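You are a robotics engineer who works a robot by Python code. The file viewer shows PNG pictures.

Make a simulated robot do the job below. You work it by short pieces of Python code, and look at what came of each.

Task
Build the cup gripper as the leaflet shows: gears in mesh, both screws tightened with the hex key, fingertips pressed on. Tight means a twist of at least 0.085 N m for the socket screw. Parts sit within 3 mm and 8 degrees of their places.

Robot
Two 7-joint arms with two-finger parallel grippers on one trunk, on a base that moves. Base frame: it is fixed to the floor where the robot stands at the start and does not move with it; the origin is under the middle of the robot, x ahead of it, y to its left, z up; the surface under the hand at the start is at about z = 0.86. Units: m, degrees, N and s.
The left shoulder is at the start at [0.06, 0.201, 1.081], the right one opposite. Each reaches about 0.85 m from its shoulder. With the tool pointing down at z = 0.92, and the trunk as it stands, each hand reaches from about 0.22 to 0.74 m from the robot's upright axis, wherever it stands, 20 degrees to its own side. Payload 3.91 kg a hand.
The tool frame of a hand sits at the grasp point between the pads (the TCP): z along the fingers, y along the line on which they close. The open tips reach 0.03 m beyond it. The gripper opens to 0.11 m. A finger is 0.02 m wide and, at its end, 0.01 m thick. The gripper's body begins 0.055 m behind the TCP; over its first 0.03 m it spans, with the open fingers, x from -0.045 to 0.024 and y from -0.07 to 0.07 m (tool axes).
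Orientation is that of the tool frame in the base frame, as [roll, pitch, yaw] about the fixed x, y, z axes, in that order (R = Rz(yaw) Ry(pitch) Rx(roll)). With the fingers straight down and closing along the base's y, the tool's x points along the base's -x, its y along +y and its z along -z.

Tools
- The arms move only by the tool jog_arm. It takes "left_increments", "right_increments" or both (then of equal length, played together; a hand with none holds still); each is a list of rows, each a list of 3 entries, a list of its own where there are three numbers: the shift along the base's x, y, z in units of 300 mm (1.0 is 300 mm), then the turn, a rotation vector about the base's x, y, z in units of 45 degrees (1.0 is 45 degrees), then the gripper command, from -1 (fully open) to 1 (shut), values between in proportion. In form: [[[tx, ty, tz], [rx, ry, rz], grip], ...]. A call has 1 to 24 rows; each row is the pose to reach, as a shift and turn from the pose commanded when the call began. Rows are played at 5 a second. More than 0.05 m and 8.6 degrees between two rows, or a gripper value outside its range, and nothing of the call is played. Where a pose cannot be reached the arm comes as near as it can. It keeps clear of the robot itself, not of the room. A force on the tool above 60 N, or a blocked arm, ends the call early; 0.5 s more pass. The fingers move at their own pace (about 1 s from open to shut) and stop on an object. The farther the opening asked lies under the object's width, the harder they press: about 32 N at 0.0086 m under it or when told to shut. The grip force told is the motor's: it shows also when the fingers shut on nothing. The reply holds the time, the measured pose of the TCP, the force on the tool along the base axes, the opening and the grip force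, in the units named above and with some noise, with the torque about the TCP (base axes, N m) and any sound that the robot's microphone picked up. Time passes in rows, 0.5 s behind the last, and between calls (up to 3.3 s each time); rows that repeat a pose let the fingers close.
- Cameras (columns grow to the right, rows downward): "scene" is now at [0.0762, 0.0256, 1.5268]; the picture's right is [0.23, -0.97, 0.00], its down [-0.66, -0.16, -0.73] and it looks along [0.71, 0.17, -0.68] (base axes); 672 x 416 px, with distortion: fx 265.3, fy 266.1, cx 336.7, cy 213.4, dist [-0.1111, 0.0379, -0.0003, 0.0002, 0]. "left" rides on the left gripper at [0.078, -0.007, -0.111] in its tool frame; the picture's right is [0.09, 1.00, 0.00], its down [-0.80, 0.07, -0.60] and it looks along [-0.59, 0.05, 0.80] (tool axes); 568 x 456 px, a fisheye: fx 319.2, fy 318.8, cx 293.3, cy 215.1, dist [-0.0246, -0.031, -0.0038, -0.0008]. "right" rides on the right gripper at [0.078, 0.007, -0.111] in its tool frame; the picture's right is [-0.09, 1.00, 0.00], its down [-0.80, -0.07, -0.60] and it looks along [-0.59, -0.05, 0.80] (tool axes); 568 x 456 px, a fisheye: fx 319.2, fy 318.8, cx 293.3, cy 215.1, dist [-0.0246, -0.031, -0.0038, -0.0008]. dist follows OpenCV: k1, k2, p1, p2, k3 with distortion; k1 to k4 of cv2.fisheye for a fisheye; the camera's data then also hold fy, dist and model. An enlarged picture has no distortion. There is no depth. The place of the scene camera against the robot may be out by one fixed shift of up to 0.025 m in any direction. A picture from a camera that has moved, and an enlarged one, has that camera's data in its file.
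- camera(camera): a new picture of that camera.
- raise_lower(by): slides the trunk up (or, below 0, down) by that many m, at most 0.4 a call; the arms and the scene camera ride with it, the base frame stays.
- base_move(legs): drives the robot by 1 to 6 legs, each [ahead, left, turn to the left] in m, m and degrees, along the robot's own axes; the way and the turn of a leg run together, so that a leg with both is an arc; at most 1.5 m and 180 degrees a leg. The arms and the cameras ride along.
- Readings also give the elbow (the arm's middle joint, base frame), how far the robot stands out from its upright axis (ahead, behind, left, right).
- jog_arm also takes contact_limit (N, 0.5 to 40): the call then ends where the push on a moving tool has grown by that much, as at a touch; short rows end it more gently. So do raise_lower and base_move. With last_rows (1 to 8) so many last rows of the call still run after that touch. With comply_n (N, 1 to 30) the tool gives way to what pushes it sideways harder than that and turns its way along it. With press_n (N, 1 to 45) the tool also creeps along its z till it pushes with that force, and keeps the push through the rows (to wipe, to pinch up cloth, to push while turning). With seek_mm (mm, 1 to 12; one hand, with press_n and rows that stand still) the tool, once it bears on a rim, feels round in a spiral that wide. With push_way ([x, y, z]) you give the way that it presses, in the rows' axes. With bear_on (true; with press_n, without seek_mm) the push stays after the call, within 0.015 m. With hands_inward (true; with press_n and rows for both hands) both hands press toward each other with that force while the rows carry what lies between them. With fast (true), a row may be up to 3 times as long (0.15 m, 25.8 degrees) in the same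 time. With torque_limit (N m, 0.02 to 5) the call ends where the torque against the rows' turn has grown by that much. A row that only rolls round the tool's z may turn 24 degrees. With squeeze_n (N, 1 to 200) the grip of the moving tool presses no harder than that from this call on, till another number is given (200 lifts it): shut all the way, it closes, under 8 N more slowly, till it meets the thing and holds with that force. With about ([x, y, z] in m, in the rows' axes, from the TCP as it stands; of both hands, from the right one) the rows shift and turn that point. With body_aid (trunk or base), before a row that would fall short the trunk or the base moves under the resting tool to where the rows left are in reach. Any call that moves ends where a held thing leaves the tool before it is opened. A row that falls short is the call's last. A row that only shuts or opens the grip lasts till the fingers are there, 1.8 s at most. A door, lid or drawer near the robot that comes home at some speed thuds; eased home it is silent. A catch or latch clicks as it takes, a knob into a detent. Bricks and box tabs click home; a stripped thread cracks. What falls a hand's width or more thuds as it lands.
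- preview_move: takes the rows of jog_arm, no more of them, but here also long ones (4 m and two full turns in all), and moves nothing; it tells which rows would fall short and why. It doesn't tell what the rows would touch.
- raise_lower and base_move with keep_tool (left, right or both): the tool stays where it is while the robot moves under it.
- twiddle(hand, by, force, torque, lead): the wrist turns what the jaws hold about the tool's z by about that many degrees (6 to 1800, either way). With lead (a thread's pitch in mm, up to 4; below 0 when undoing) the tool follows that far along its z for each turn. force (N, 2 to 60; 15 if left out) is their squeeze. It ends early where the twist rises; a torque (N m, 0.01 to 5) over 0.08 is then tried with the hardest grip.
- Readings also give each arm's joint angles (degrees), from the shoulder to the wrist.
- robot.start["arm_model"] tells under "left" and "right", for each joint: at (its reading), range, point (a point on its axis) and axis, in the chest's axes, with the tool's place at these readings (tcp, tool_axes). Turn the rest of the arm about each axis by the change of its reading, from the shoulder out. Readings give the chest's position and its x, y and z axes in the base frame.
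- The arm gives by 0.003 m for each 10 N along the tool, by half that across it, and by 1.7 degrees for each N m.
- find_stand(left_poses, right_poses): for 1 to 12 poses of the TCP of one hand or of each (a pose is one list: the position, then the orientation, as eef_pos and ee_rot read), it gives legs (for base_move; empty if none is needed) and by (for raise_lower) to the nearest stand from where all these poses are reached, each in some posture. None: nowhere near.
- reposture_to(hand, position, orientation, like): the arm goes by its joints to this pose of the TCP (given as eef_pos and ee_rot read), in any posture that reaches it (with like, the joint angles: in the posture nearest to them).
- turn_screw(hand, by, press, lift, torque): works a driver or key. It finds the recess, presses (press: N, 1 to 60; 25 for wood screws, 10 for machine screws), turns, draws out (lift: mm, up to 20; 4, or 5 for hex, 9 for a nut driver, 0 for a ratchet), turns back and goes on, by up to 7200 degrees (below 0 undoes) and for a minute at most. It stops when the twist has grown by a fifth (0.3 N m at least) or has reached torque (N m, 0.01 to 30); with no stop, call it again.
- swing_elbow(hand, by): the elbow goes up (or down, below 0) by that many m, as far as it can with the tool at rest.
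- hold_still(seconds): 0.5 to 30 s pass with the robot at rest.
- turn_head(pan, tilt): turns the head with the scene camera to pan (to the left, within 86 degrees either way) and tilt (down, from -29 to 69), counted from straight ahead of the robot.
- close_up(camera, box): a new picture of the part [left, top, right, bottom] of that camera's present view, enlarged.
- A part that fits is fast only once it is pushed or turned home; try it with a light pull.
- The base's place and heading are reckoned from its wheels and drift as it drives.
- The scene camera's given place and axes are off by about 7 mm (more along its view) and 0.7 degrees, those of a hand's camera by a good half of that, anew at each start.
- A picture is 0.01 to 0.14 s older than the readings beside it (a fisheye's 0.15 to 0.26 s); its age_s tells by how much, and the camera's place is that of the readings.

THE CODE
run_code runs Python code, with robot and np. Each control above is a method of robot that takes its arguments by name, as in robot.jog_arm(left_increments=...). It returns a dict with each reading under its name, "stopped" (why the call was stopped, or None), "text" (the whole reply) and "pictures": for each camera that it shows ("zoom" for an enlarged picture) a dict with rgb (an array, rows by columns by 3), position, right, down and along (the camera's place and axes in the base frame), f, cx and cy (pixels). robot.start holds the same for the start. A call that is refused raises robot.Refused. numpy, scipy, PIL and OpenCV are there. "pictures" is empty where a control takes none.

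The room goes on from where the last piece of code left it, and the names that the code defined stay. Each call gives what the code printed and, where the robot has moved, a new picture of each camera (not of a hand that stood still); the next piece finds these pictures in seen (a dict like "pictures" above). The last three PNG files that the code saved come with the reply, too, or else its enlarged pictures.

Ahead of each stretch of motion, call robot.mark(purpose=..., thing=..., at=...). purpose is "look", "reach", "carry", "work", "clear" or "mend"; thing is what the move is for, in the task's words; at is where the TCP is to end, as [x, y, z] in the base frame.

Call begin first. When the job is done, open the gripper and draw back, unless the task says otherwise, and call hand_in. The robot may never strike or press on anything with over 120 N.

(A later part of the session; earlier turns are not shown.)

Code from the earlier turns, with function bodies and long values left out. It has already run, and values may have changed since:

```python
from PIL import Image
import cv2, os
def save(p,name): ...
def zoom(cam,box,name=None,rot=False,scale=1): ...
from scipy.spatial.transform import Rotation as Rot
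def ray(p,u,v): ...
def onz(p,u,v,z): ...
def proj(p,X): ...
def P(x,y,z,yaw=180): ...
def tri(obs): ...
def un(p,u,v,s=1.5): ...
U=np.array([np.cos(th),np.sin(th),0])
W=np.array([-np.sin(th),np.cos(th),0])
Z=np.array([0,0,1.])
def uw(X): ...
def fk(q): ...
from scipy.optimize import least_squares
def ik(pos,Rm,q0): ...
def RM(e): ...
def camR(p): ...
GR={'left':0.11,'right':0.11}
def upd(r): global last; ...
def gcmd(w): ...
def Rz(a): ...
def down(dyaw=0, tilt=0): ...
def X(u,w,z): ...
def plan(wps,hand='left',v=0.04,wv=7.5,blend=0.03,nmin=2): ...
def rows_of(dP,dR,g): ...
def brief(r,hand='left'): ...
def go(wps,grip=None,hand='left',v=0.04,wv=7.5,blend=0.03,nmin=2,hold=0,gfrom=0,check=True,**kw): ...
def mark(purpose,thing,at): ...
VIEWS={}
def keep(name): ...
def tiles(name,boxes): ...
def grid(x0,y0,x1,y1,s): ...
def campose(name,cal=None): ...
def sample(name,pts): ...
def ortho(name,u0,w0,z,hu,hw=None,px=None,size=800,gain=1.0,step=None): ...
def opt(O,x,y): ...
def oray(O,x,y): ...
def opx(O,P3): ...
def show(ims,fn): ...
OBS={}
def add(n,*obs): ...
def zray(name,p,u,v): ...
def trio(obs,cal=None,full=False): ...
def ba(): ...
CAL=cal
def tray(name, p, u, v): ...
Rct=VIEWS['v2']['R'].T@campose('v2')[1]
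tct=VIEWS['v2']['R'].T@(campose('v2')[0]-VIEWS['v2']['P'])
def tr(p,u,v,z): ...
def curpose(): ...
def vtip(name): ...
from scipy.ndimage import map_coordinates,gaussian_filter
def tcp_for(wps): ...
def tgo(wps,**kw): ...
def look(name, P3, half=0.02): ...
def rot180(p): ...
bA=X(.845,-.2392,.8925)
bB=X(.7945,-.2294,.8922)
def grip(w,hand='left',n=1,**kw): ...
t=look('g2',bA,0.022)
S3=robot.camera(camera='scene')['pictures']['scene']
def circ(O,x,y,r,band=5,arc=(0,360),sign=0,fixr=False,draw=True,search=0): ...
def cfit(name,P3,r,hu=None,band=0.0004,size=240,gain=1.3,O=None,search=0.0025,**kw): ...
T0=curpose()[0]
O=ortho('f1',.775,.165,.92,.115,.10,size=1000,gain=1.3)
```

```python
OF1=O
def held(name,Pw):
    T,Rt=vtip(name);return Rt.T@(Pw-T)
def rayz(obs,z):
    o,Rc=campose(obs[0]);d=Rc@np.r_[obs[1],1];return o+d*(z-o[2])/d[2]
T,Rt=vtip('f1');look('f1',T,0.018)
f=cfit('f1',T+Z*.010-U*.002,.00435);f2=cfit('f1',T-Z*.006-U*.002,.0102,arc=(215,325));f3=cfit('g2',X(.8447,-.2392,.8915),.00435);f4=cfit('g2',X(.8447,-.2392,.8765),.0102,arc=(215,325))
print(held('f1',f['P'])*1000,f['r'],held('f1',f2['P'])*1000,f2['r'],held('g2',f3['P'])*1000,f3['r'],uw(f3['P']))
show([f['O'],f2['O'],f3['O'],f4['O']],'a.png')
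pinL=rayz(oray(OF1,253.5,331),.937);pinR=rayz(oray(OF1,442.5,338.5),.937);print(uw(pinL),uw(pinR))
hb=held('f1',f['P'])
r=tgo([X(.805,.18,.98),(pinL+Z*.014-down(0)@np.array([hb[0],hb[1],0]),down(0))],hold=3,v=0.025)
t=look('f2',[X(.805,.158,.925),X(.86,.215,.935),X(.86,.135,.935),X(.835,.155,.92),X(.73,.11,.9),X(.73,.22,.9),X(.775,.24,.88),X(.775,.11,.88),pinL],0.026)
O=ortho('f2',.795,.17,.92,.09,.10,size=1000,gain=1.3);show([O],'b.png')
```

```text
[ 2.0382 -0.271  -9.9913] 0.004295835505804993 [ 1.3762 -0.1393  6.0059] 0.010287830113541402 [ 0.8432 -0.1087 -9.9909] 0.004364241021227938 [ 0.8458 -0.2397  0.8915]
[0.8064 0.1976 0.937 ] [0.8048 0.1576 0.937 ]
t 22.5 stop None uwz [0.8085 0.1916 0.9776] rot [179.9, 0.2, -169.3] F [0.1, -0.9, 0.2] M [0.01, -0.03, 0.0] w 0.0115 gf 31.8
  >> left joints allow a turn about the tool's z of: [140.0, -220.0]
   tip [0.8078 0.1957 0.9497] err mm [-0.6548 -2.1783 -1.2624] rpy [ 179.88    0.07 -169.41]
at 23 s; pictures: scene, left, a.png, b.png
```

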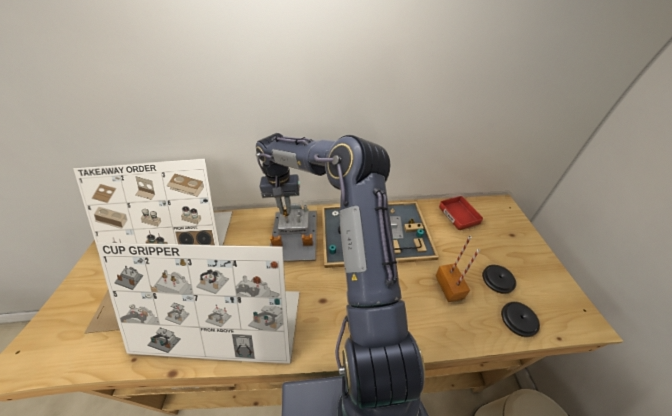

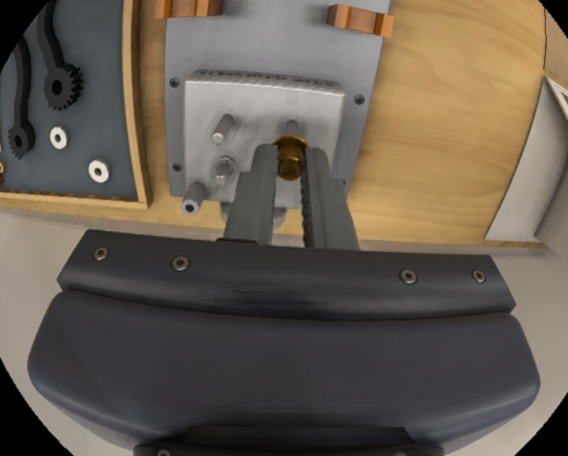

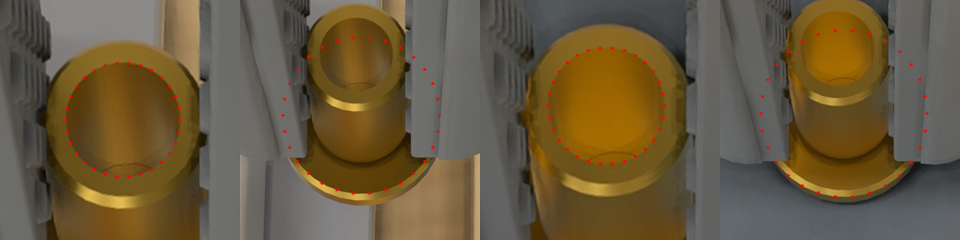

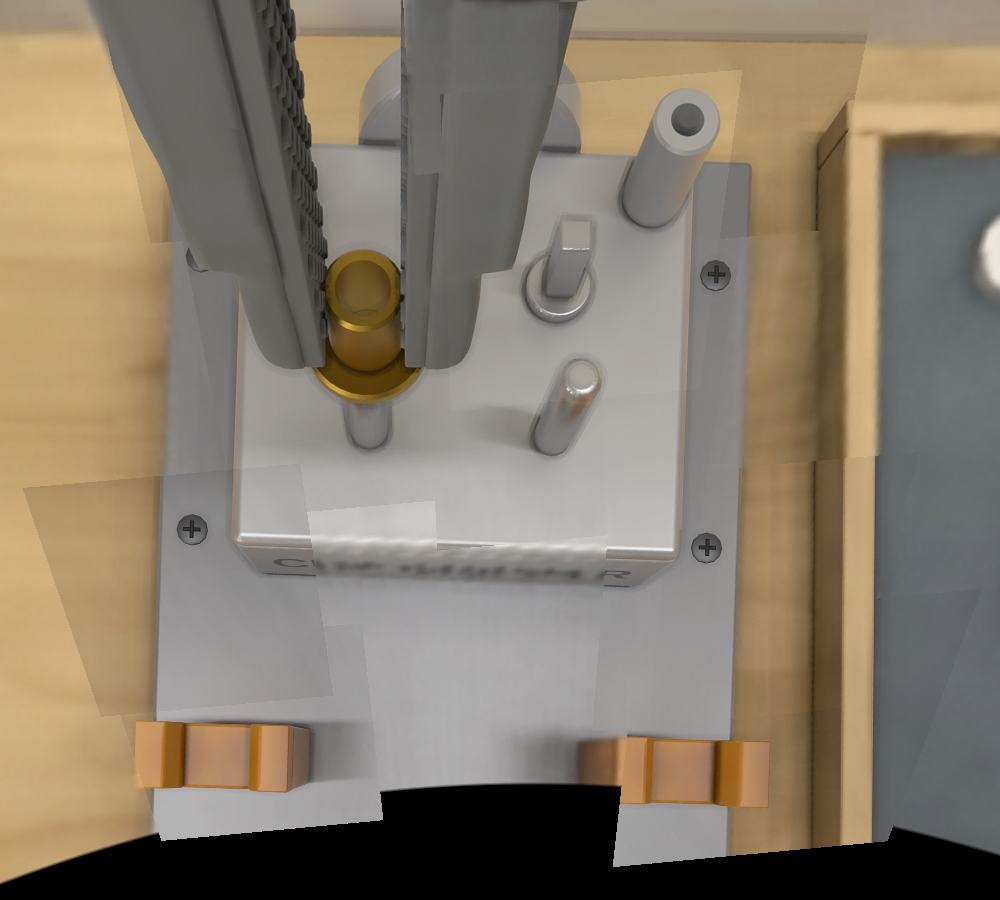

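```python
OF2=O
def tortho(name,x0,y0,z,h,size=400,gain=1.3,hy=None):
    # view rectified on a plane of the tool (origin: tip centre); up = -x (away from the camera), left = +y
    T,Rt=vtip(name);px=2*h/size;hy=hy or h
    xs=x0-h+(np.arange(size)+.5)*px;ys=y0+hy-(np.arange(int(round(2*hy/px)))+.5)*px
    pts=T+xs[:,None,None]*Rt[:,0]+ys[None,:,None]*Rt[:,1]+z*Rt[:,2]
    im=(255*(sample(name,pts)/255.)**(1/gain)).astype(np.uint8)
    return dict(im=np.ascontiguousarray(im),x1=x0-h,y1=y0+hy,px=px,z=z)
def tfit(name,x0,y0,z,r,h=None,size=300,search=0.002,band=.0004,O=None,**kw):
    O=O or tortho(name,x0,y0,z,h or r*1.3+search+.001,size)
    x,y,rr=circ(O,(O['y1']-y0)/O['px']-.5,(x0-O['x1'])/O['px']-.5,r/O['px'],band/O['px'],search=int(search/O['px']),**kw)
    return dict(O=O,P=np.array([O['x1']+(y+.5)*O['px'],O['y1']-(x+.5)*O['px'],z]),r=rr*O['px'])
fs=[tfit(n,.0015,0,-.010,.00435,h=.012,size=400) for n in('g2','f1','f2')]
for f in fs: print(f['P']*1000,f['r']*1000)
show([f['O'] for f in fs],'a.png')
for n,a,b in [('pinR',(442.5,338.5),(581.5,377)),('pinRb',(483,391),(551,436)),('pinLb',(319,385),(369,428)),('shaft',(462.5,213.5),(576,235)),('scrFR',(679,492),(706.5,547.5)),('restL1',(94,643),(136,722)),('restL2',(93,701),(135,785)),('restR',(659,661),(769,742)),('restR2',(658,719),(767,807)),('restLfloor',(149,646),(185,725))]:
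    P3,res=trio([oray(OF1,*a),oray(OF2,*b)],None,True);print(n,uw(P3),np.abs(res).max()*1000)
```

```text
[  0.8468  -0.1083 -10.    ] 4.361725461158858
[  2.0383  -0.2724 -10.    ] 4.297824809542417
[  2.0508  -0.2681 -10.    ] 4.299441607278281
pinR [0.803  0.1572 0.9376] 1.0293177644206932
pinRb [0.8035 0.1574 0.9068] 0.8687554095846788
pinLb [0.8045 0.1966 0.9085] 0.7655217038343466
shaft [0.8351 0.1561 0.9269] 1.034349923281295
scrFR [0.7874 0.1118 0.8732] 0.9489890398730453
restL1 [0.741  0.2419 0.9221] 0.6231030400489141
restL2 [0.7282 0.2422 0.9219] 0.28085885160044016
restR [0.7372 0.1139 0.9151] 0.7578330501749563
restR2 [0.7237 0.1141 0.9147] 0.6522855482411005
restLfloor [0.7408 0.2341 0.9148] 0.7870208409218188
at 23 s; pictures: a.png
```

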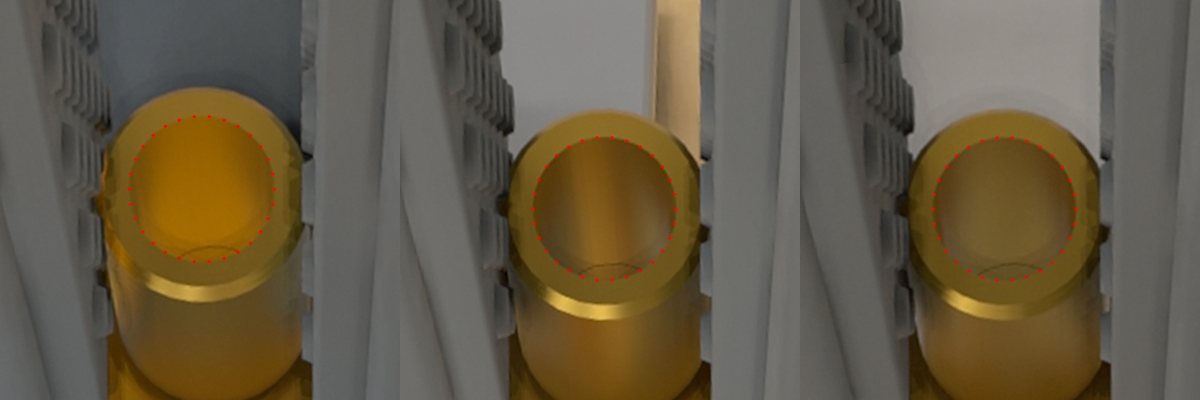

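```python
FX=dict(u=.8040,w=.1772,psi=-2.1,zpin=.9372,zh=.9075,zs=.8735,apost=.052,zpost=.934,af=-.0145,ab=.0545,bs=.066,ash=.032,bsh=-.020,zsh=.927)
def FP(a,b,z,F=None):
    F=F or FX;return X(F['u'],F['w'],z)+Rz(F['psi'])@(a*U+b*W)
def fab(P3):
    q=Rz(-FX['psi'])@(P3-X(FX['u'],FX['w'],0));return uw(q)
def LM(F=None):
    F=F or FX
    return {'pinL':FP(0,.02,F['zpin'],F),'pinR':FP(0,-.02,F['zpin'],F),'postL':FP(F['apost'],.04,F['zpost'],F),'postR':FP(F['apost'],-.04,F['zpost'],F),
     'sFL':FP(F['af'],F['bs'],F['zs'],F),'sFR':FP(F['af'],-F['bs'],F['zs'],F),'sBL':FP(F['ab'],F['bs'],F['zs'],F),'sBR':FP(F['ab'],-F['bs'],F['zs'],F),
     'pinLb':FP(0,.02,F['zh'],F),'pinRb':FP(0,-.02,F['zh'],F),'shaft':FP(F['ash'],F['bsh'],F['zsh'],F)}
look('f2',[LM()[k] for k in('sFL','sFR','sBR','postR','pinR','shaft','pinLb')],0.012)
def pan(name,k,h=0.008,size=260):
    q=uw(LM()[k]);return ortho(name,q[0],q[1],q[2],h,size=size,gain=1.2)
PA={(n,k):pan(n,k) for n,ks in(('f1',('pinL','pinR','postL','shaft','sFR')),('f2',('pinR','postR','shaft','sFL','sFR','sBR'))) for k in ks}
L=list(PA.values());Image.fromarray(np.concatenate([np.concatenate([o['im'] for o in L[:5]]+[L[0]['im']*0],1),np.concatenate([o['im'] for o in L[5:]],1)],0)).save('a.png')
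```

```text
at 23 s; pictures: a.png
```

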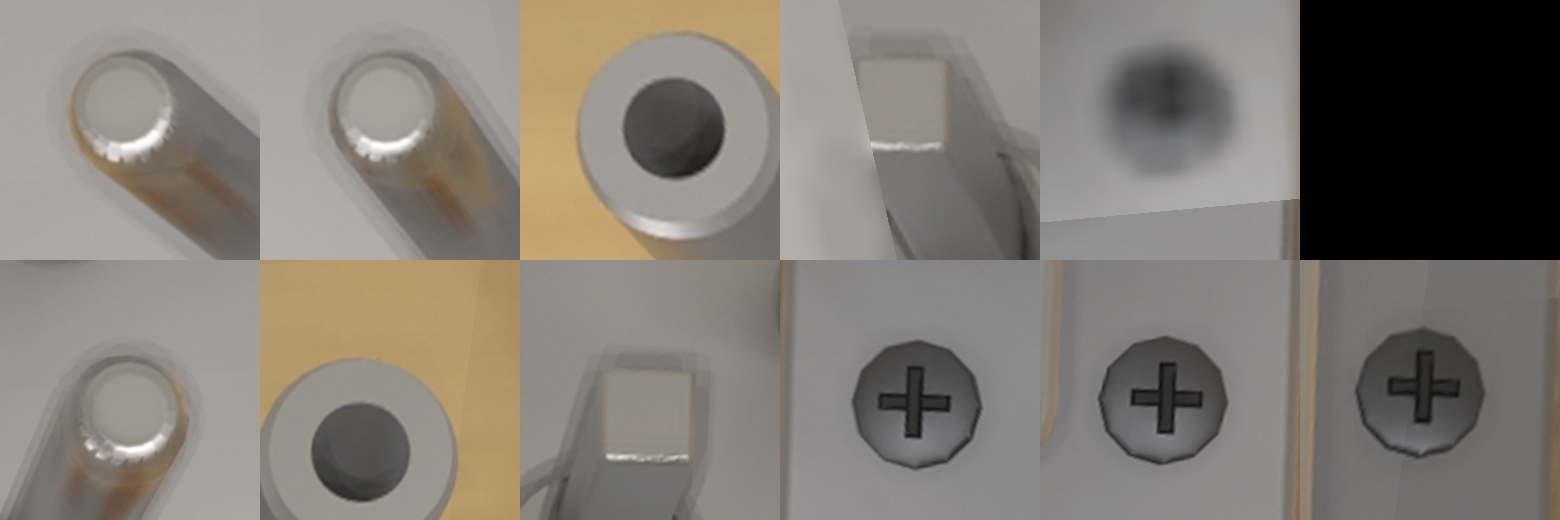

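```python
FO=[]
for (n,k),xy in {('f1','pinL'):(126,102),('f1','pinR'):(126,103),('f1','postL'):(154,128),('f1','shaft'):(123,101),('f1','sFR'):(130,112),('f2','pinR'):(132,144),('f2','postR'):(100.5,191.5),('f2','shaft'):(127.5,153),('f2','sFL'):(137,144),('f2','sFR'):(123,140),('f2','sBR'):(120,133)}.items():
    FO.append((k,oray(PA[n,k],*xy),0.3 if (n,k)==('f1','sFR') else 0.1))
FO+=[('pinRb',oray(OF1,483,391),.4),('pinRb',oray(OF2,551,436),.4),('pinLb',oray(OF1,319,385),.4),('pinLb',oray(OF2,369,428),.4)]
FREE={'rL1':[oray(OF1,94,643),oray(OF2,136,722)],'rL2':[oray(OF1,93,701),oray(OF2,135,785)],'rR1':[oray(OF1,659,661),oray(OF2,769,742)],'rR2':[oray(OF1,658,719),oray(OF2,767,807)],'rLf':[oray(OF1,149,646),oray(OF2,185,725)]}
def campose(name,cal=None,d=None):
    cal=cal or CAL;V=VIEWS[name];c=V['cam'];Rc=camR(c)
    o=np.array(c['position'])+Rc@cal['t'];Rc=Rc@Rot.from_rotvec(cal['r']).as_matrix()
    d=V.get('d') if d is None else d
    if d is not None: o=o+d[:3]/1000;Rc=Rot.from_rotvec(np.radians(d[3:])).as_matrix()@Rc
    return o,Rc
def reproj(P3,obs,d=None):
    o,Rc=campose(obs[0],None,d);c=(P3-o)@Rc;r_=np.r_[obs[1],1];r_/=np.linalg.norm(r_);return np.cross(r_,c)*1000
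def fba(views,keys=None):
    keys=keys or list(FX);fk_=list(FREE);x0=np.r_[[FX[k]*(1 if k=='psi' else 1000) for k in keys],np.zeros(6*len(views)),np.concatenate([trio(FREE[k])*1000 for k in fk_])]
    def unp(x):
        F=dict(FX);F.update({k:x[i]/(1 if k=='psi' else 1000) for i,k in enumerate(keys)});n=len(keys)
        return F,{v:x[n+6*i:n+6*i+6] for i,v in enumerate(views)},{k:x[n+6*len(views)+3*i:][:3]/1000 for i,k in enumerate(fk_)}
    def f(x):
        F,d,fr=unp(x);L=LM(F);out=[reproj(L[k],o,d[o[0]])/s for k,o,s in FO if o[0] in d]
        out+=[reproj(fr[k],o,d[o[0]])/.25 for k in fk_ for o in FREE[k] if o[0] in d]
        out+=[d[v]/np.array([.8,.8,.8,.2,.2,.2]) for v in views]+[(x[:len(keys)]-x0[:len(keys)])/10]
        return np.concatenate(out)
    s=least_squares(f,x0);F,d,fr=unp(s.x);sd=np.sqrt(np.diag(np.linalg.pinv(s.jac.T@s.jac)))
    FX.update(F)
    for v in views: VIEWS[v]['d']=d[v];print(v,d[v].round(2))
    print({k:(round(FX[k]*(1 if k=='psi' else 1000),2),round(sd[i],2)) for i,k in enumerate(keys)},'cost',s.cost)
    print({k:(fab(p)*1000).round(1).tolist() for k,p in fr.items()})
fba(['f1','f2'])
T,Rt=vtip('f2');hb=np.array([.00095,-.00017,.0088]);print('bushing bottom rel pin',(uw(T+Rt@hb)-uw(LM()['pinL']))*1000,Rot.from_matrix(Rt).as_euler('xyz',degrees=True))
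```

```text
f1 [-0.28 -0.39 -0.87 -0.32  0.08  0.03]
f2 [ 0.27  0.39  0.95 -0.27 -0.13  0.  ]
{'u': (np.float64(804.84), np.float64(0.74)), 'w': (np.float64(176.16), np.float64(0.66)), 'psi': (np.float64(-1.94), np.float64(0.15)), 'zpin': (np.float64(935.62), np.float64(0.84)), 'zh': (np.float64(905.14), np.float64(1.06)), 'zs': (np.float64(871.35), np.float64(1.49)), 'apost': (np.float64(52.65), np.float64(0.2)), 'zpost': (np.float64(928.93), np.float64(0.81)), 'af': (np.float64(-14.68), np.float64(0.3)), 'ab': (np.float64(55.99), np.float64(0.65)), 'bs': (np.float64(66.57), np.float64(0.38)), 'ash': (np.float64(31.97), np.float64(0.29)), 'bsh': (np.float64(-19.97), np.float64(0.09)), 'zsh': (np.float64(925.46), np.float64(1.02))} cost 9.768985890403792
{'rL1': [-65.8, 65.5, 915.5], 'rL2': [-79.1, 65.3, 915.3], 'rR1': [-65.4, -66.1, 913.9], 'rR2': [-79.0, -66.3, 913.5], 'rLf': [-65.8, 57.1, 908.6]}
bushing bottom rel pin [ 1.8808 -1.0376  6.3325] [-179.8315    0.1488 -169.4089]
at 23 s; pictures: none, as the robot has not moved
```

```python
LR={'sFL':.0039,'sFR':.0039,'sBL':.0039,'sBR':.0039,'postL':.0030,'postR':.0030}
def pnp(name,keys,showit=True,extra=()):
    VIEWS.get(name,{}).pop('d',None)
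    L=LM();look(name,[L[k] for k in keys],0.011);obs=[];ims=[]
    for k in keys:
        f=cfit(name,L[k],LR[k],search=0.004,size=200,sign=1,gain=1.2);ims.append(f['O']);obs.append((k,f['obs']))
    def f(d): return np.concatenate([reproj(L[k],o,d)/.1 for k,o in obs]+[reproj(P3,o,d)/.15 for P3,o in extra]+[(d-D0)/np.array([1,1,1,.2,.2,.2])])
    s=least_squares(f,D0,loss='soft_l1');VIEWS[name]['d']=s.x;VIEWS[name]['obs']=obs
    print(name,'d',s.x.round(2),'res',{k:round(float(np.linalg.norm(reproj(L[k],o,s.x))),2) for k,o in obs})
    return ims
D0=np.array([0,0,0,-.3,0,0.])
def rel(dv,rot=None,n=2,hold=2,hand='left',w=None,**kw):
    dv=np.array(dv,float);d=X(*dv)/1000;s=np.linspace(0,1,n+1)[1:];s=np.r_[s,np.ones(hold)]
    rv=np.zeros(3) if rot is None else np.radians(np.array(rot,float))
    w=GR[hand] if w is None else w
    r=upd(robot.jog_arm(**{hand+'_increments':rows_of(s[:,None]*d,s[:,None]*rv,w)},**kw));GR[hand]=w;brief(r,hand);return r
def brief(r,hand='left'):
    print('t',r['t'],'stop',r['stopped'],'uwz',uw(r[hand+'_eef_pos']),'rot',r[hand+'_ee_rot'],'F',r[hand+'_wrist_force'],'M',r[hand+'_moment'],'w',r[hand+'_grip_width'],'gf',r[hand+'_gripper_force'])
    known=('t:','left_','right_','trunk','robot x','stands','chest','head','left joints allow','right joints allow')
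    for l in r['text'].split('\n'):
        if not l.startswith(known): print('  >>',l)
r=rel([-1.9,1.0,-4])
ims=pnp('f3',['sFL','sFR','sBR','postR']);show(ims,'a.png')
def off(name,h,target):
    T,Rt=vtip(name);e=(uw(T+Rt@h)-uw(target))*1000;print('offset',e.round(2),'rpy',Rot.from_matrix(Rt).as_euler('xyz',degrees=True).round(2));return e
e=off('f3',hb,LM()['pinL'])
```

```text
t 23.4 stop None uwz [0.8079 0.1948 0.9719] rot [179.9, 0.2, -169.3] F [0.0, 0.3, -0.8] M [0.01, 0.0, 0.01] w 0.0115 gf 32.1
f3 d [ 0.01 -1.5   1.02 -0.28 -0.12  0.05] res {'sFL': 0.03, 'sFR': 0.04, 'sBR': 0.04, 'postR': 0.07}
offset [1.07 0.62 1.78] rpy [-179.85    0.05 -169.43]
at 23 s; pictures: scene, left, a.png
```

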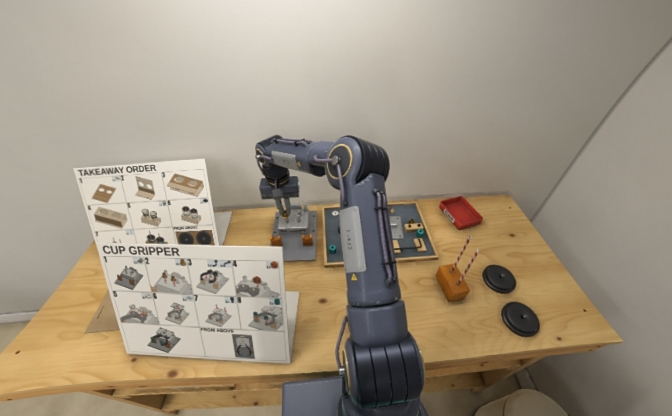

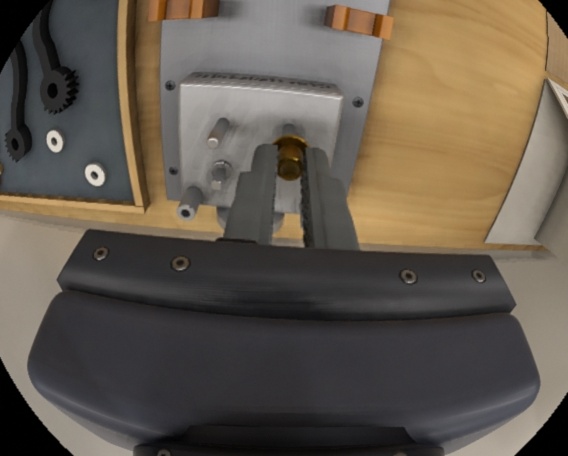

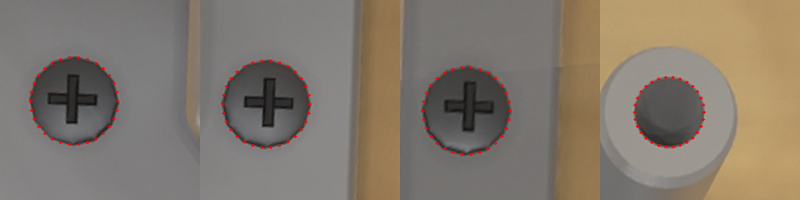

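```python
def seq(pts,hand='left',w=None,rots=None,**kw):
    dP=np.array([X(*p) for p in pts])/1000;dR=np.zeros_like(dP) if rots is None else np.radians(np.array(rots,float))
    w=GR[hand] if w is None else w
    r=upd(robot.jog_arm(**{hand+'_increments':rows_of(dP,dR,w)},**kw));GR[hand]=float(np.atleast_1d(w)[-1]);brief(r,hand);return r
def insert(e,depth,lim=5,first=0.8,**kw):
    zs=[first,first+1.5,first+3.5];zs+=list(np.linspace(zs[-1],depth-2,max(2,int(np.ceil((depth-2-zs[-1])/5))+1))[1:])+[depth]
    return seq([[-e[0],-e[1],-z] for z in zs],contact_limit=lim,**kw)
r=insert(e,33.5)
ims=pnp('f4',['sFL','sFR','sBR','postR']);e=off('f4',hb,LM()['pinLb'])
t=look('f4',LM()['pinLb']+Z*.01,.025);show([rot180(t)],'a.png')
```

```text
t 26.1 stop stopped in row 10 (left hand): the force on the tool changed by as much as was asked; the commanded pose now lies on the row's line, as far along as the tool got uwz [0.8051 0.193  0.9412] rot [179.9, 0.4, -169.2] F [2.2, 1.3, 0.8] M [0.04, -0.07, -0.01] w 0.0115 gf 32.4
  >> stopped in row 10 (left hand): the force on the tool changed by as much as was asked; the commanded pose now lies on the row's line, as far along as the tool got
f4 d [-1.71 -6.62 -0.58  1.41 -0.48  0.4 ] res {'sFL': 0.12, 'sFR': 0.15, 'sBR': 0.13, 'postR': 2.05}
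offset [-1.57 -1.86  2.26] rpy [ 178.59    0.89 -169.01]
at 26 s; pictures: scene, left, a.png
```

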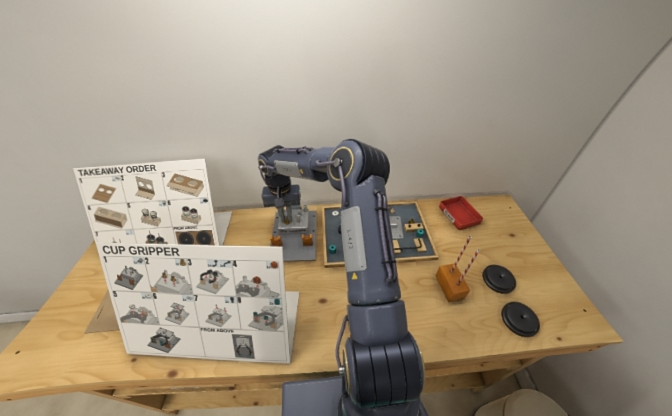

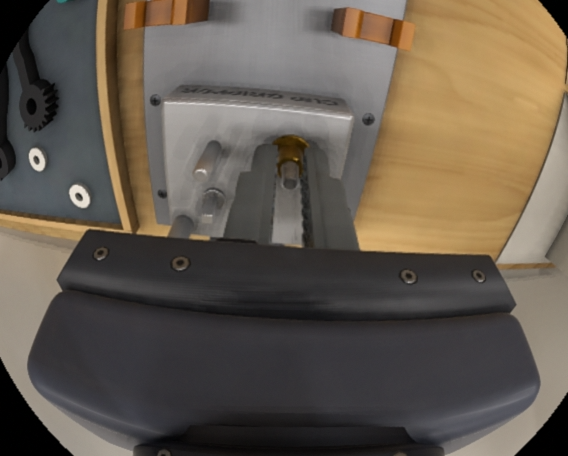

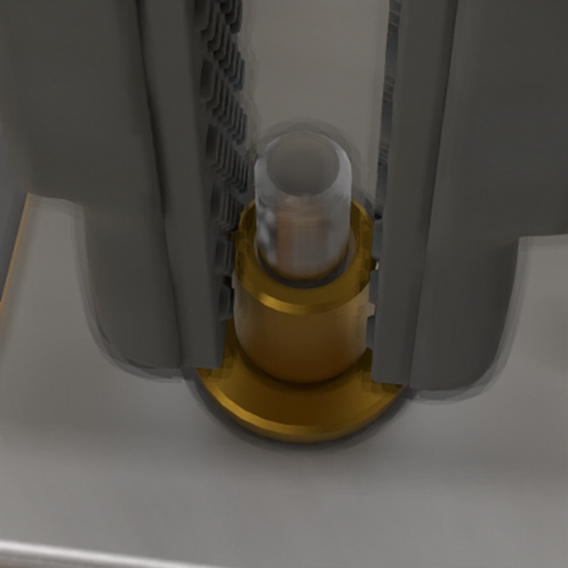

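```python
ims=pnp('f4',['sFL','sFR','sBR']);e=off('f4',hb,LM()['pinLb'])
assert e[2]<2.5
mark('clear','bushing',X(.805,.196,.98))
r=grip(0.022)
T0=curpose()[0]
mark('reach','second bushing',bB)
r=tgo([T0+Z*.06,(X(.80,.0,.975),down(0)),X(.7945,-.22,.945),bB+Z*.022],hold=2,blend=0.04)
look('g3',[bB],0.02);f=cfit('g3',X(.7944,-.2296,.8917),.00435);print(uw(f['P']),f['r']);
s1=zoom('scene',[262,195,332,245]);show([f['O'],s1['rgb']],'a.png')
```

```text
f4 d [-0.14  0.01 -0.24 -0.29  0.02 -0.  ] res {'sFL': 0.01, 'sFR': 0.02, 'sBR': 0.02}
offset [-0.81 -0.23  1.34] rpy [-179.83    0.08 -169.4 ]
t 27.0 stop None uwz [0.8038 0.1927 0.9415] rot [-179.8, -0.1, -169.2] F [-0.2, 0.4, 0.8] M [0.01, -0.03, -0.03] w 0.0217 gf 0.1
t 30.9 stop None uwz [ 0.7938 -0.2322  0.9402] rot [179.9, 0.1, -169.4] F [-0.2, -0.5, 0.0] M [-0.04, 0.02, -0.01] w 0.0217 gf 0.0
   tip [ 0.7928 -0.2297  0.9142] err mm [-1.706  -0.2737  0.0103] rpy [ 179.96    0.13 -169.32]
[ 0.7922 -0.23    0.8917] 0.004299744923806336
at 31 s; pictures: scene, left, a.png
```

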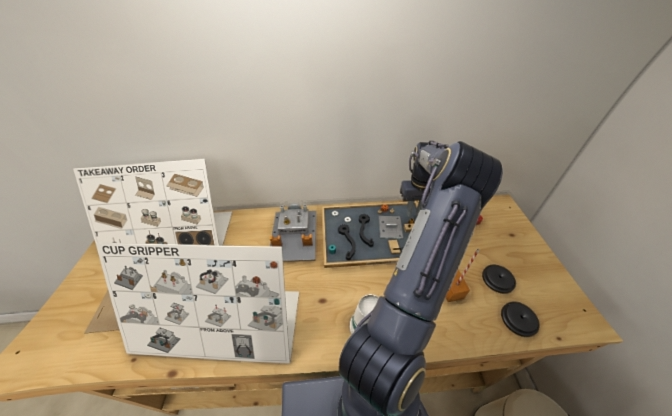

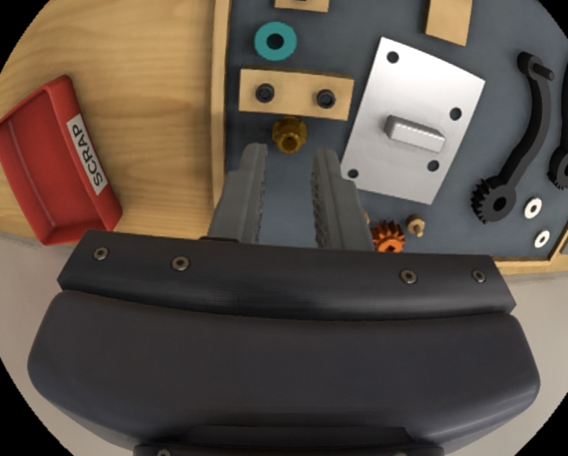

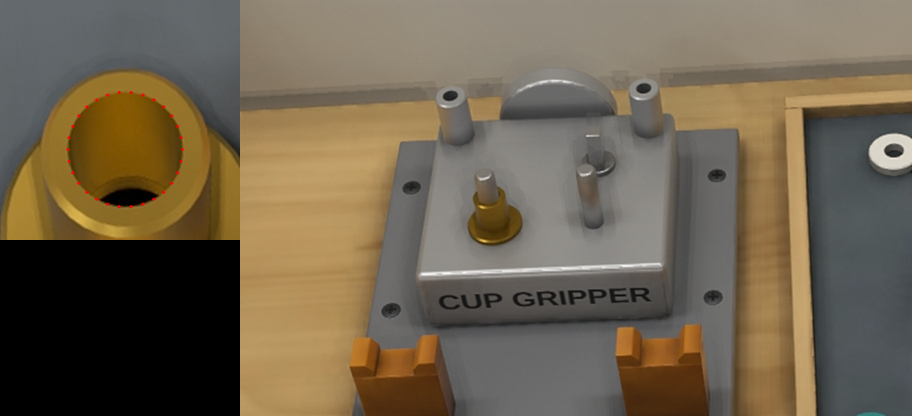

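```python
r=seq([[1.2,-.3,-6],[1.7,-.3,-16],[1.7,-.3,-26],[1.7,-.3,-32],[1.7,-.3,-34]])
r=grip(0.0)
assert 0.010<r['left_grip_width']<0.014
T0=curpose()[0]
mark('carry','bushing onto the right pin',LM()['pinR'])
tgt=LM()['pinR']+Z*.018+U*.001
r=tgo([T0+Z*.055,(X(.80,-.08,.975),down(0)),tgt+Z*.025-W*.02,tgt],hold=3,blend=0.03)
ims=pnp('f5',['sFR','sBR','sFL','postL'])
T,Rt=vtip('f5');look('f5',T,.018);f=tfit('f5',.002,0,-.009,.00435,h=.012,size=300,search=.004);print(f['P']*1000,f['r']*1000)
show(ims+[f['O']],'a.png')
```

```text
t 32.2 stop None uwz [ 0.7966 -0.2312  0.9058] rot [179.9, 0.1, -169.2] F [-0.7, -0.3, 0.2] M [0.03, 0.02, 0.0] w 0.0217 gf 0.0
t 33.0 stop None uwz [ 0.797  -0.2318  0.9075] rot [179.9, 0.2, -169.3] F [-0.6, 1.0, 0.9] M [0.01, -0.01, -0.01] w 0.0119 gf 32.2
t 36.5 stop None uwz [0.8064 0.155  0.981 ] rot [179.9, 0.2, -169.3] F [-0.2, 0.0, 0.4] M [0.0, 0.03, 0.0] w 0.0116 gf 32.2
   tip [0.8061 0.1566 0.9543] err mm [0.9724 0.4769 0.7116] rpy [ 179.85   -0.08 -169.37]
f5 d [-0.15  1.07  0.64 -0.4  -0.19 -0.04] res {'sFR': 0.02, 'sBR': 0.03, 'sFL': 0.09, 'postL': 0.17}
[ 2.9415 -0.1816 -9.    ] 4.396032957433526
at 37 s; pictures: scene, left, a.png
```

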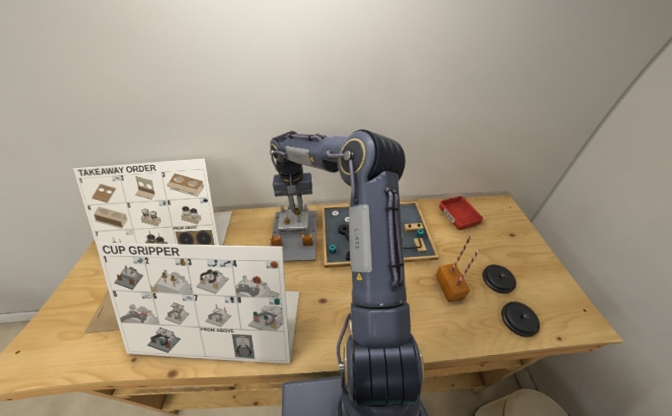

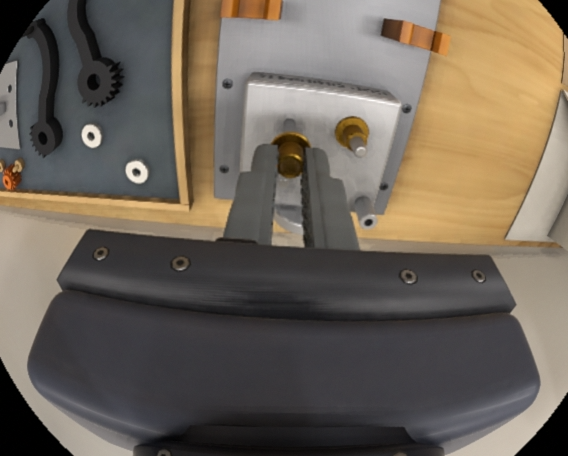

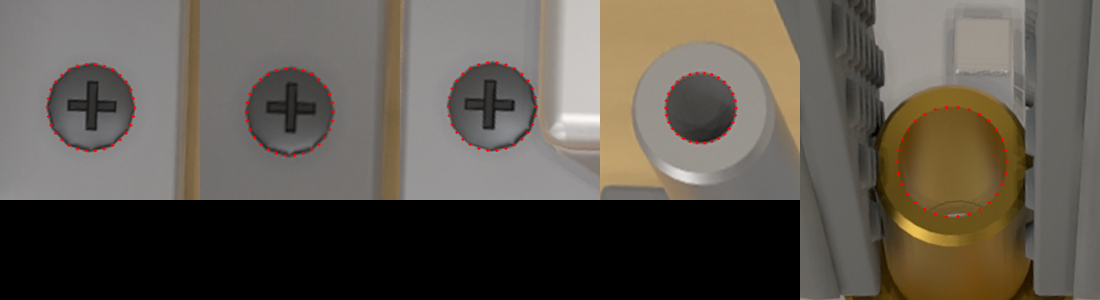

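```python
gcam=tct-np.array([0.0005,0.0022,0.026])   # camera in the tip frame
def byradius(f,r0): return gcam+(f['P']-gcam)*r0/f['r']
hb=byradius(f,.004365)+np.array([-.0004,0,.0168]);print(hb*1000)
e=off('f5',hb,LM()['pinR'])
r=rel([-e[0],-e[1],-(e[2]-3)],n=3)
ims=pnp('f6',['sFR','sBR','sFL','postL']);e=off('f6',hb,LM()['pinR'])
r=insert(e,e[2]+32,first=min(1.5,e[2]-1))
ims=pnp('f7',['sFR','sBR']+['sFL']);e=off('f7',hb,LM()['pinRb'])
t=look('f7',LM()['pinRb']+Z*.01,.025);show([rot180(t)]+ims,'a.png')
```

```text
[ 3.0306 -0.2276  6.8792]
offset [-0.73  0.2  12.56] rpy [-179.72    0.03 -169.41]
t 37.6 stop None uwz [0.8082 0.1547 0.9711] rot [179.9, 0.1, -169.1] F [-0.1, -0.4, -1.3] M [0.03, 0.0, 0.02] w 0.0116 gf 32.2
f6 d [-0.46  1.56 -0.45 -0.34  0.02 -0.07] res {'sFR': 0.02, 'sBR': 0.06, 'sFL': 0.12, 'postL': 0.15}
offset [0.12 0.41 1.56] rpy [-179.73    0.   -169.38]
t 40.3 stop stopped in row 10 (left hand): the force on the tool changed by as much as was asked; the commanded pose now lies on the row's line, as far along as the tool got uwz [0.8071 0.1541 0.9405] rot [179.9, 0.1, -169.3] F [-0.9, 0.5, -0.8] M [-0.02, 0.04, 0.0] w 0.0116 gf 32.0
  >> stopped in row 10 (left hand): the force on the tool changed by as much as was asked; the commanded pose now lies on the row's line, as far along as the tool got
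f7 d [ 0.01  0.93 -0.74 -0.24 -0.03 -0.01] res {'sFR': 0.03, 'sBR': 0.02, 'sFL': 0.02}
offset [ 0.18 -0.56  1.57] rpy [-179.85    0.01 -169.38]
at 40 s; pictures: scene, left, a.png
```

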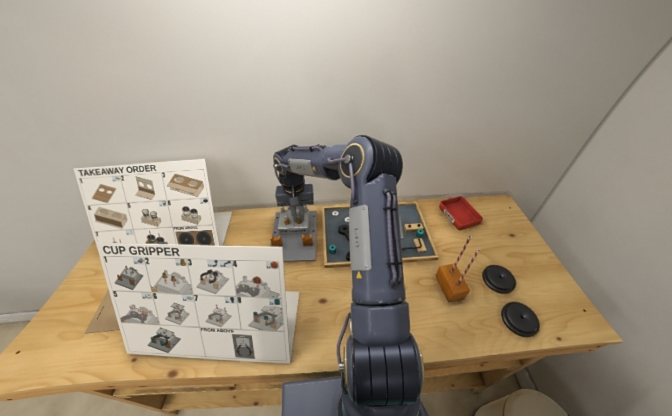

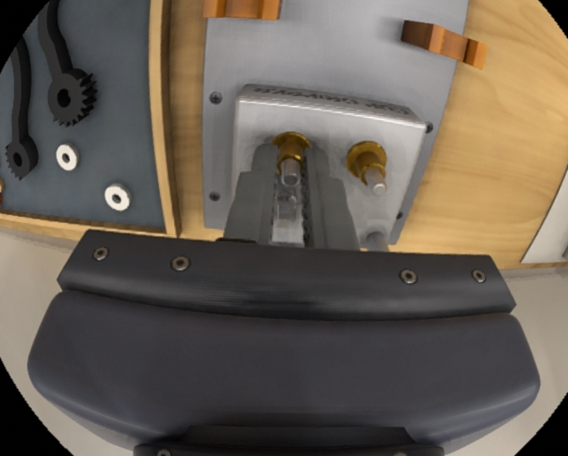

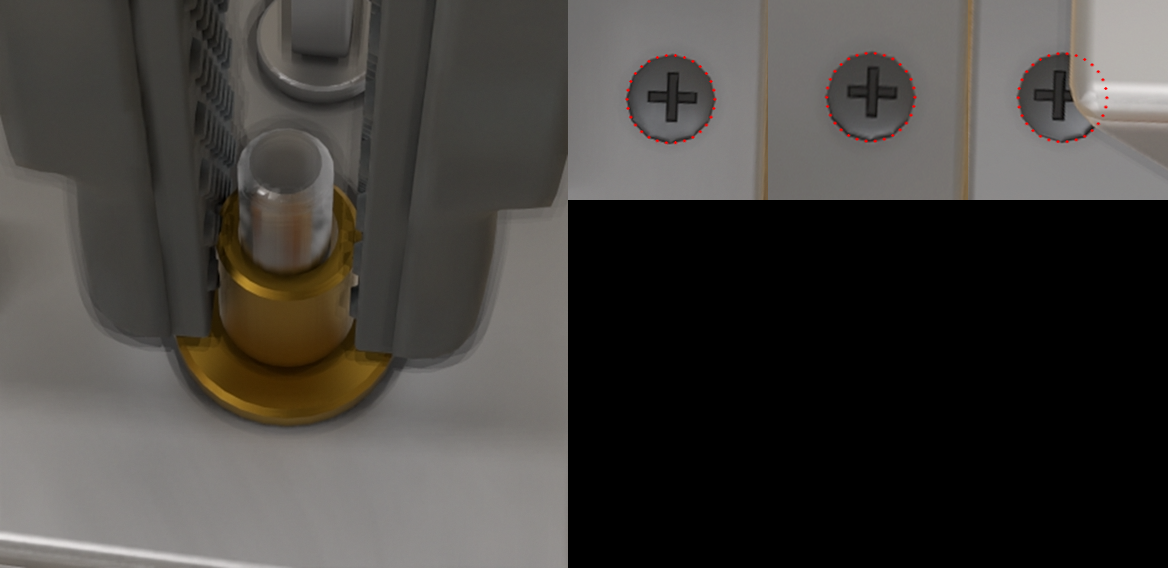

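```python
mark('clear','bushing',X(.807,.156,.97))
r=grip(0.022)
T0=curpose()[0]
mark('reach','right gear finger',X(.745,-.005,.88))
r=tgo([T0+Z*.055,(X(.745,.055,.955),down(10))],hold=3,blend=0.03)
look('a1',[X(u,w,.888) for u in(.68,.73,.78) for w in(.0,)]+[X(.77,-.06,.888),X(.82,-.066,.888),X(.715,-.065,.888),X(.82,-.01,.88),X(.855,.025,.88),X(.69,.05,.89)],.034)
look('a1',[X(.78,.005,.888),X(.822,-.066,.888)],.024)
OA=ortho('a1',.765,-.015,.888,.11,.09,size=1100,gain=1.8);show([OA],'a.png')
```

```text
t 41.0 stop None uwz [0.8077 0.154  0.9396] rot [179.8, 0.1, -169.3] F [-0.8, -0.3, -0.5] M [0.0, -0.01, -0.01] w 0.0214 gf 0.0
t 43.1 stop None uwz [0.7438 0.0503 0.9813] rot [-179.8, 0.5, -159.1] F [-0.3, 0.4, -0.8] M [0.0, 0.02, 0.0] w 0.0214 gf 0.1
   tip [0.7438 0.0543 0.9559] err mm [-1.2381 -0.7007  0.8752] rpy [-179.67    0.35 -159.28]
at 43 s; pictures: scene, left, a.png
```

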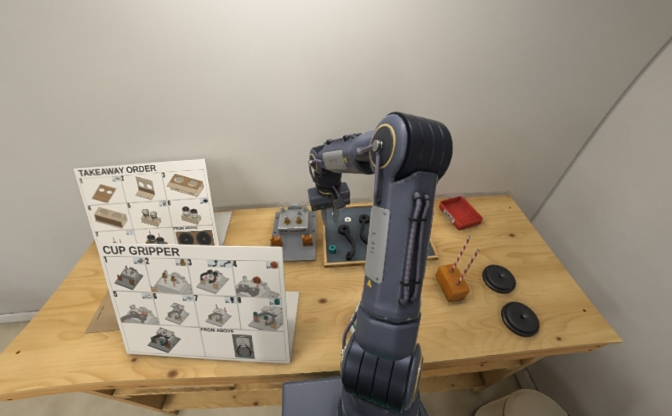

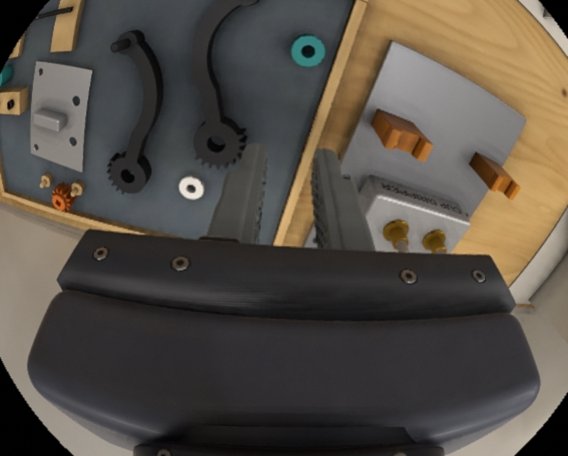

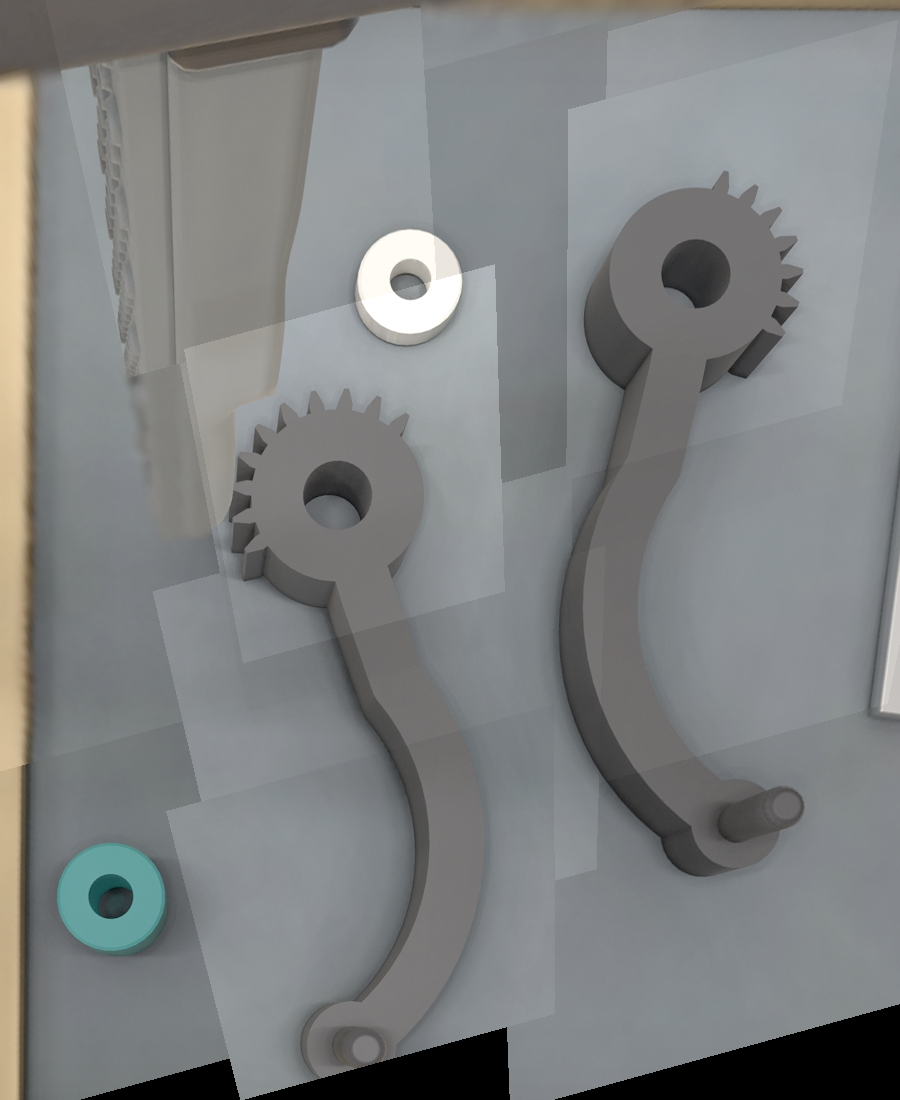

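```python
ims=[]
for n,xy in(('fR',(337.5,494)),('fL',(696,274))):
    P3=opt(OA,*xy);fs=[cfit(v,P3,.0069,gain=2,search=.004,sign=1) for v in(('a1','v1','v2') if n=='fL' else ('a1','v1'))];ims+=[f['O'] for f in fs]
    Q,res=trio([f['obs'] for f in fs],None,True);print(n,uw(Q),np.abs(res).max(),[(uw(f['P']),round(f['r']*1000,2)) for f in fs])
show(ims,'a.png')
```

```text
fR [0.778  0.0071 0.8851] 0.0005774432191344999 [(array([0.7759, 0.0075, 0.888 ]), np.float64(6.89)), (array([0.7779, 0.0062, 0.888 ]), np.float64(6.89))]
fL [ 0.8224 -0.0651  0.8866] 0.0006643986064042651 [(array([ 0.8202, -0.0642,  0.888 ]), np.float64(6.89)), (array([ 0.8226, -0.0658,  0.888 ]), np.float64(6.92)), (array([ 0.8224, -0.0659,  0.888 ]), np.float64(6.88))]
at 43 s; pictures: a.png
```

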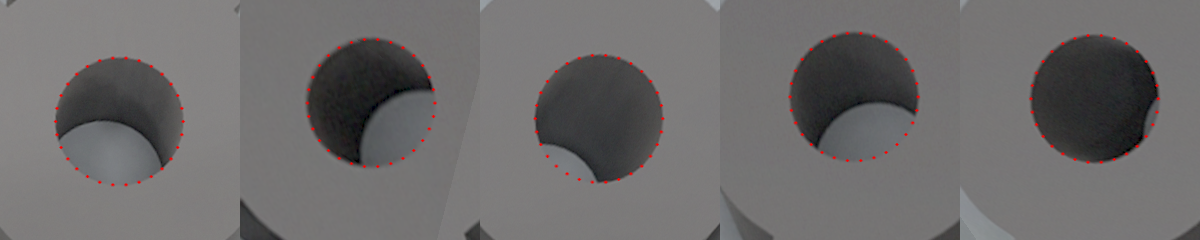

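```python
gp=opt(OA,386,641);gp[2]=.8783;print(uw(gp))
r=tgo([(gp+Z*.04+W*.004,down(18.7)),gp+Z*.012,gp],hold=2,v=0.025,blend=0.015)
t=look('a2',gp+Z*.01,.04);O=tortho('a2',.012,0,-.0097,.065,size=800,hy=.04,gain=1.8);show([O],'a.png')
```

```text
[ 0.7467 -0.0023  0.8783]
t 45.0 stop None uwz [ 0.7487 -0.0058  0.9039] rot [179.8, -0.1, -150.8] F [-0.7, -0.1, 0.8] M [0.0, 0.01, -0.04] w 0.0214 gf 0.0
   tip [ 0.7475 -0.0009  0.8778] err mm [ 0.777   1.4039 -0.5148] rpy [ 179.79   -0.27 -150.81]
at 45 s; pictures: scene, left, a.png
```

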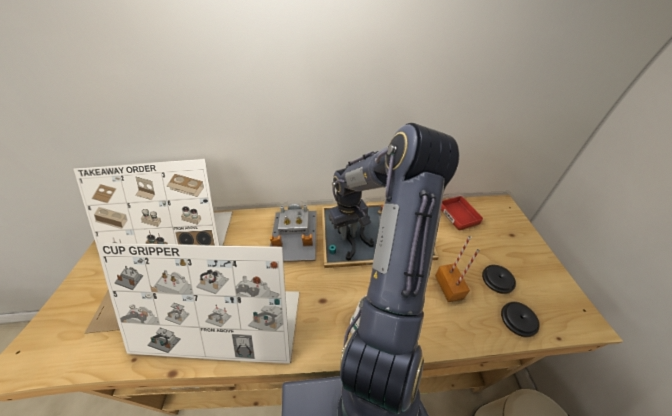

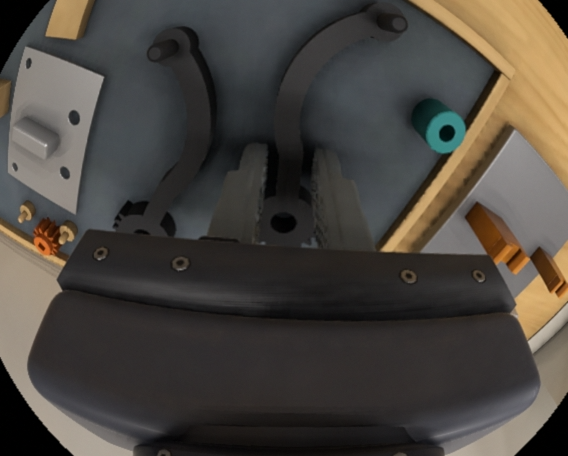

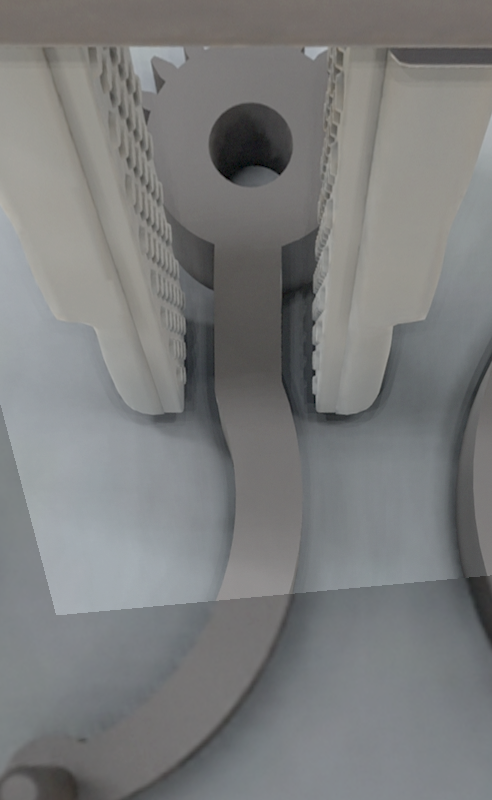

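```python
r=grip(0.0)
assert 0.008<r['left_grip_width']<0.013
T0=curpose()[0]
Rg=down(18.7+2.8)
hf=np.array([-.0295,-.0006,.0043])
mark('carry','right gear finger onto its bushing',LM()['pinR']-Rg@hf)
tgt=LM()['pinR']+Z*.008-Rg@hf
r=tgo([T0+Z*.07,(tgt+Z*.02-W*.03,Rg),tgt],hold=3,blend=0.03)
T,Rt=vtip('a2')
T,Rt=curpose()
look('a3',[T+Rt@np.array(p) for p in([-.03,0,-.01],[0,0,-.01],[.04,0,-.01],[.07,.025,-.01])],.025)
O=tortho('a3',.022,0.005,-.0097,.075,size=900,hy=.045,gain=1.8);show([O],'a.png')
```

```text
t 46.0 stop None uwz [ 0.7484 -0.0067  0.9036] rot [179.7, -0.1, -150.3] F [-0.4, 0.3, -0.1] M [0.0, 0.03, -0.05] w 0.0104 gf 32.4
t 49.0 stop None uwz [0.7756 0.1427 0.973 ] rot [-180.0, 0.2, -148.3] F [0.5, 0.3, 0.3] M [-0.02, 0.0, 0.03] w 0.0104 gf 31.7
   tip [0.7764 0.1466 0.9471] err mm [-0.0598  0.6507 -0.8295] rpy [-180.      0.12 -148.25]
at 49 s; pictures: scene, left, a.png
```

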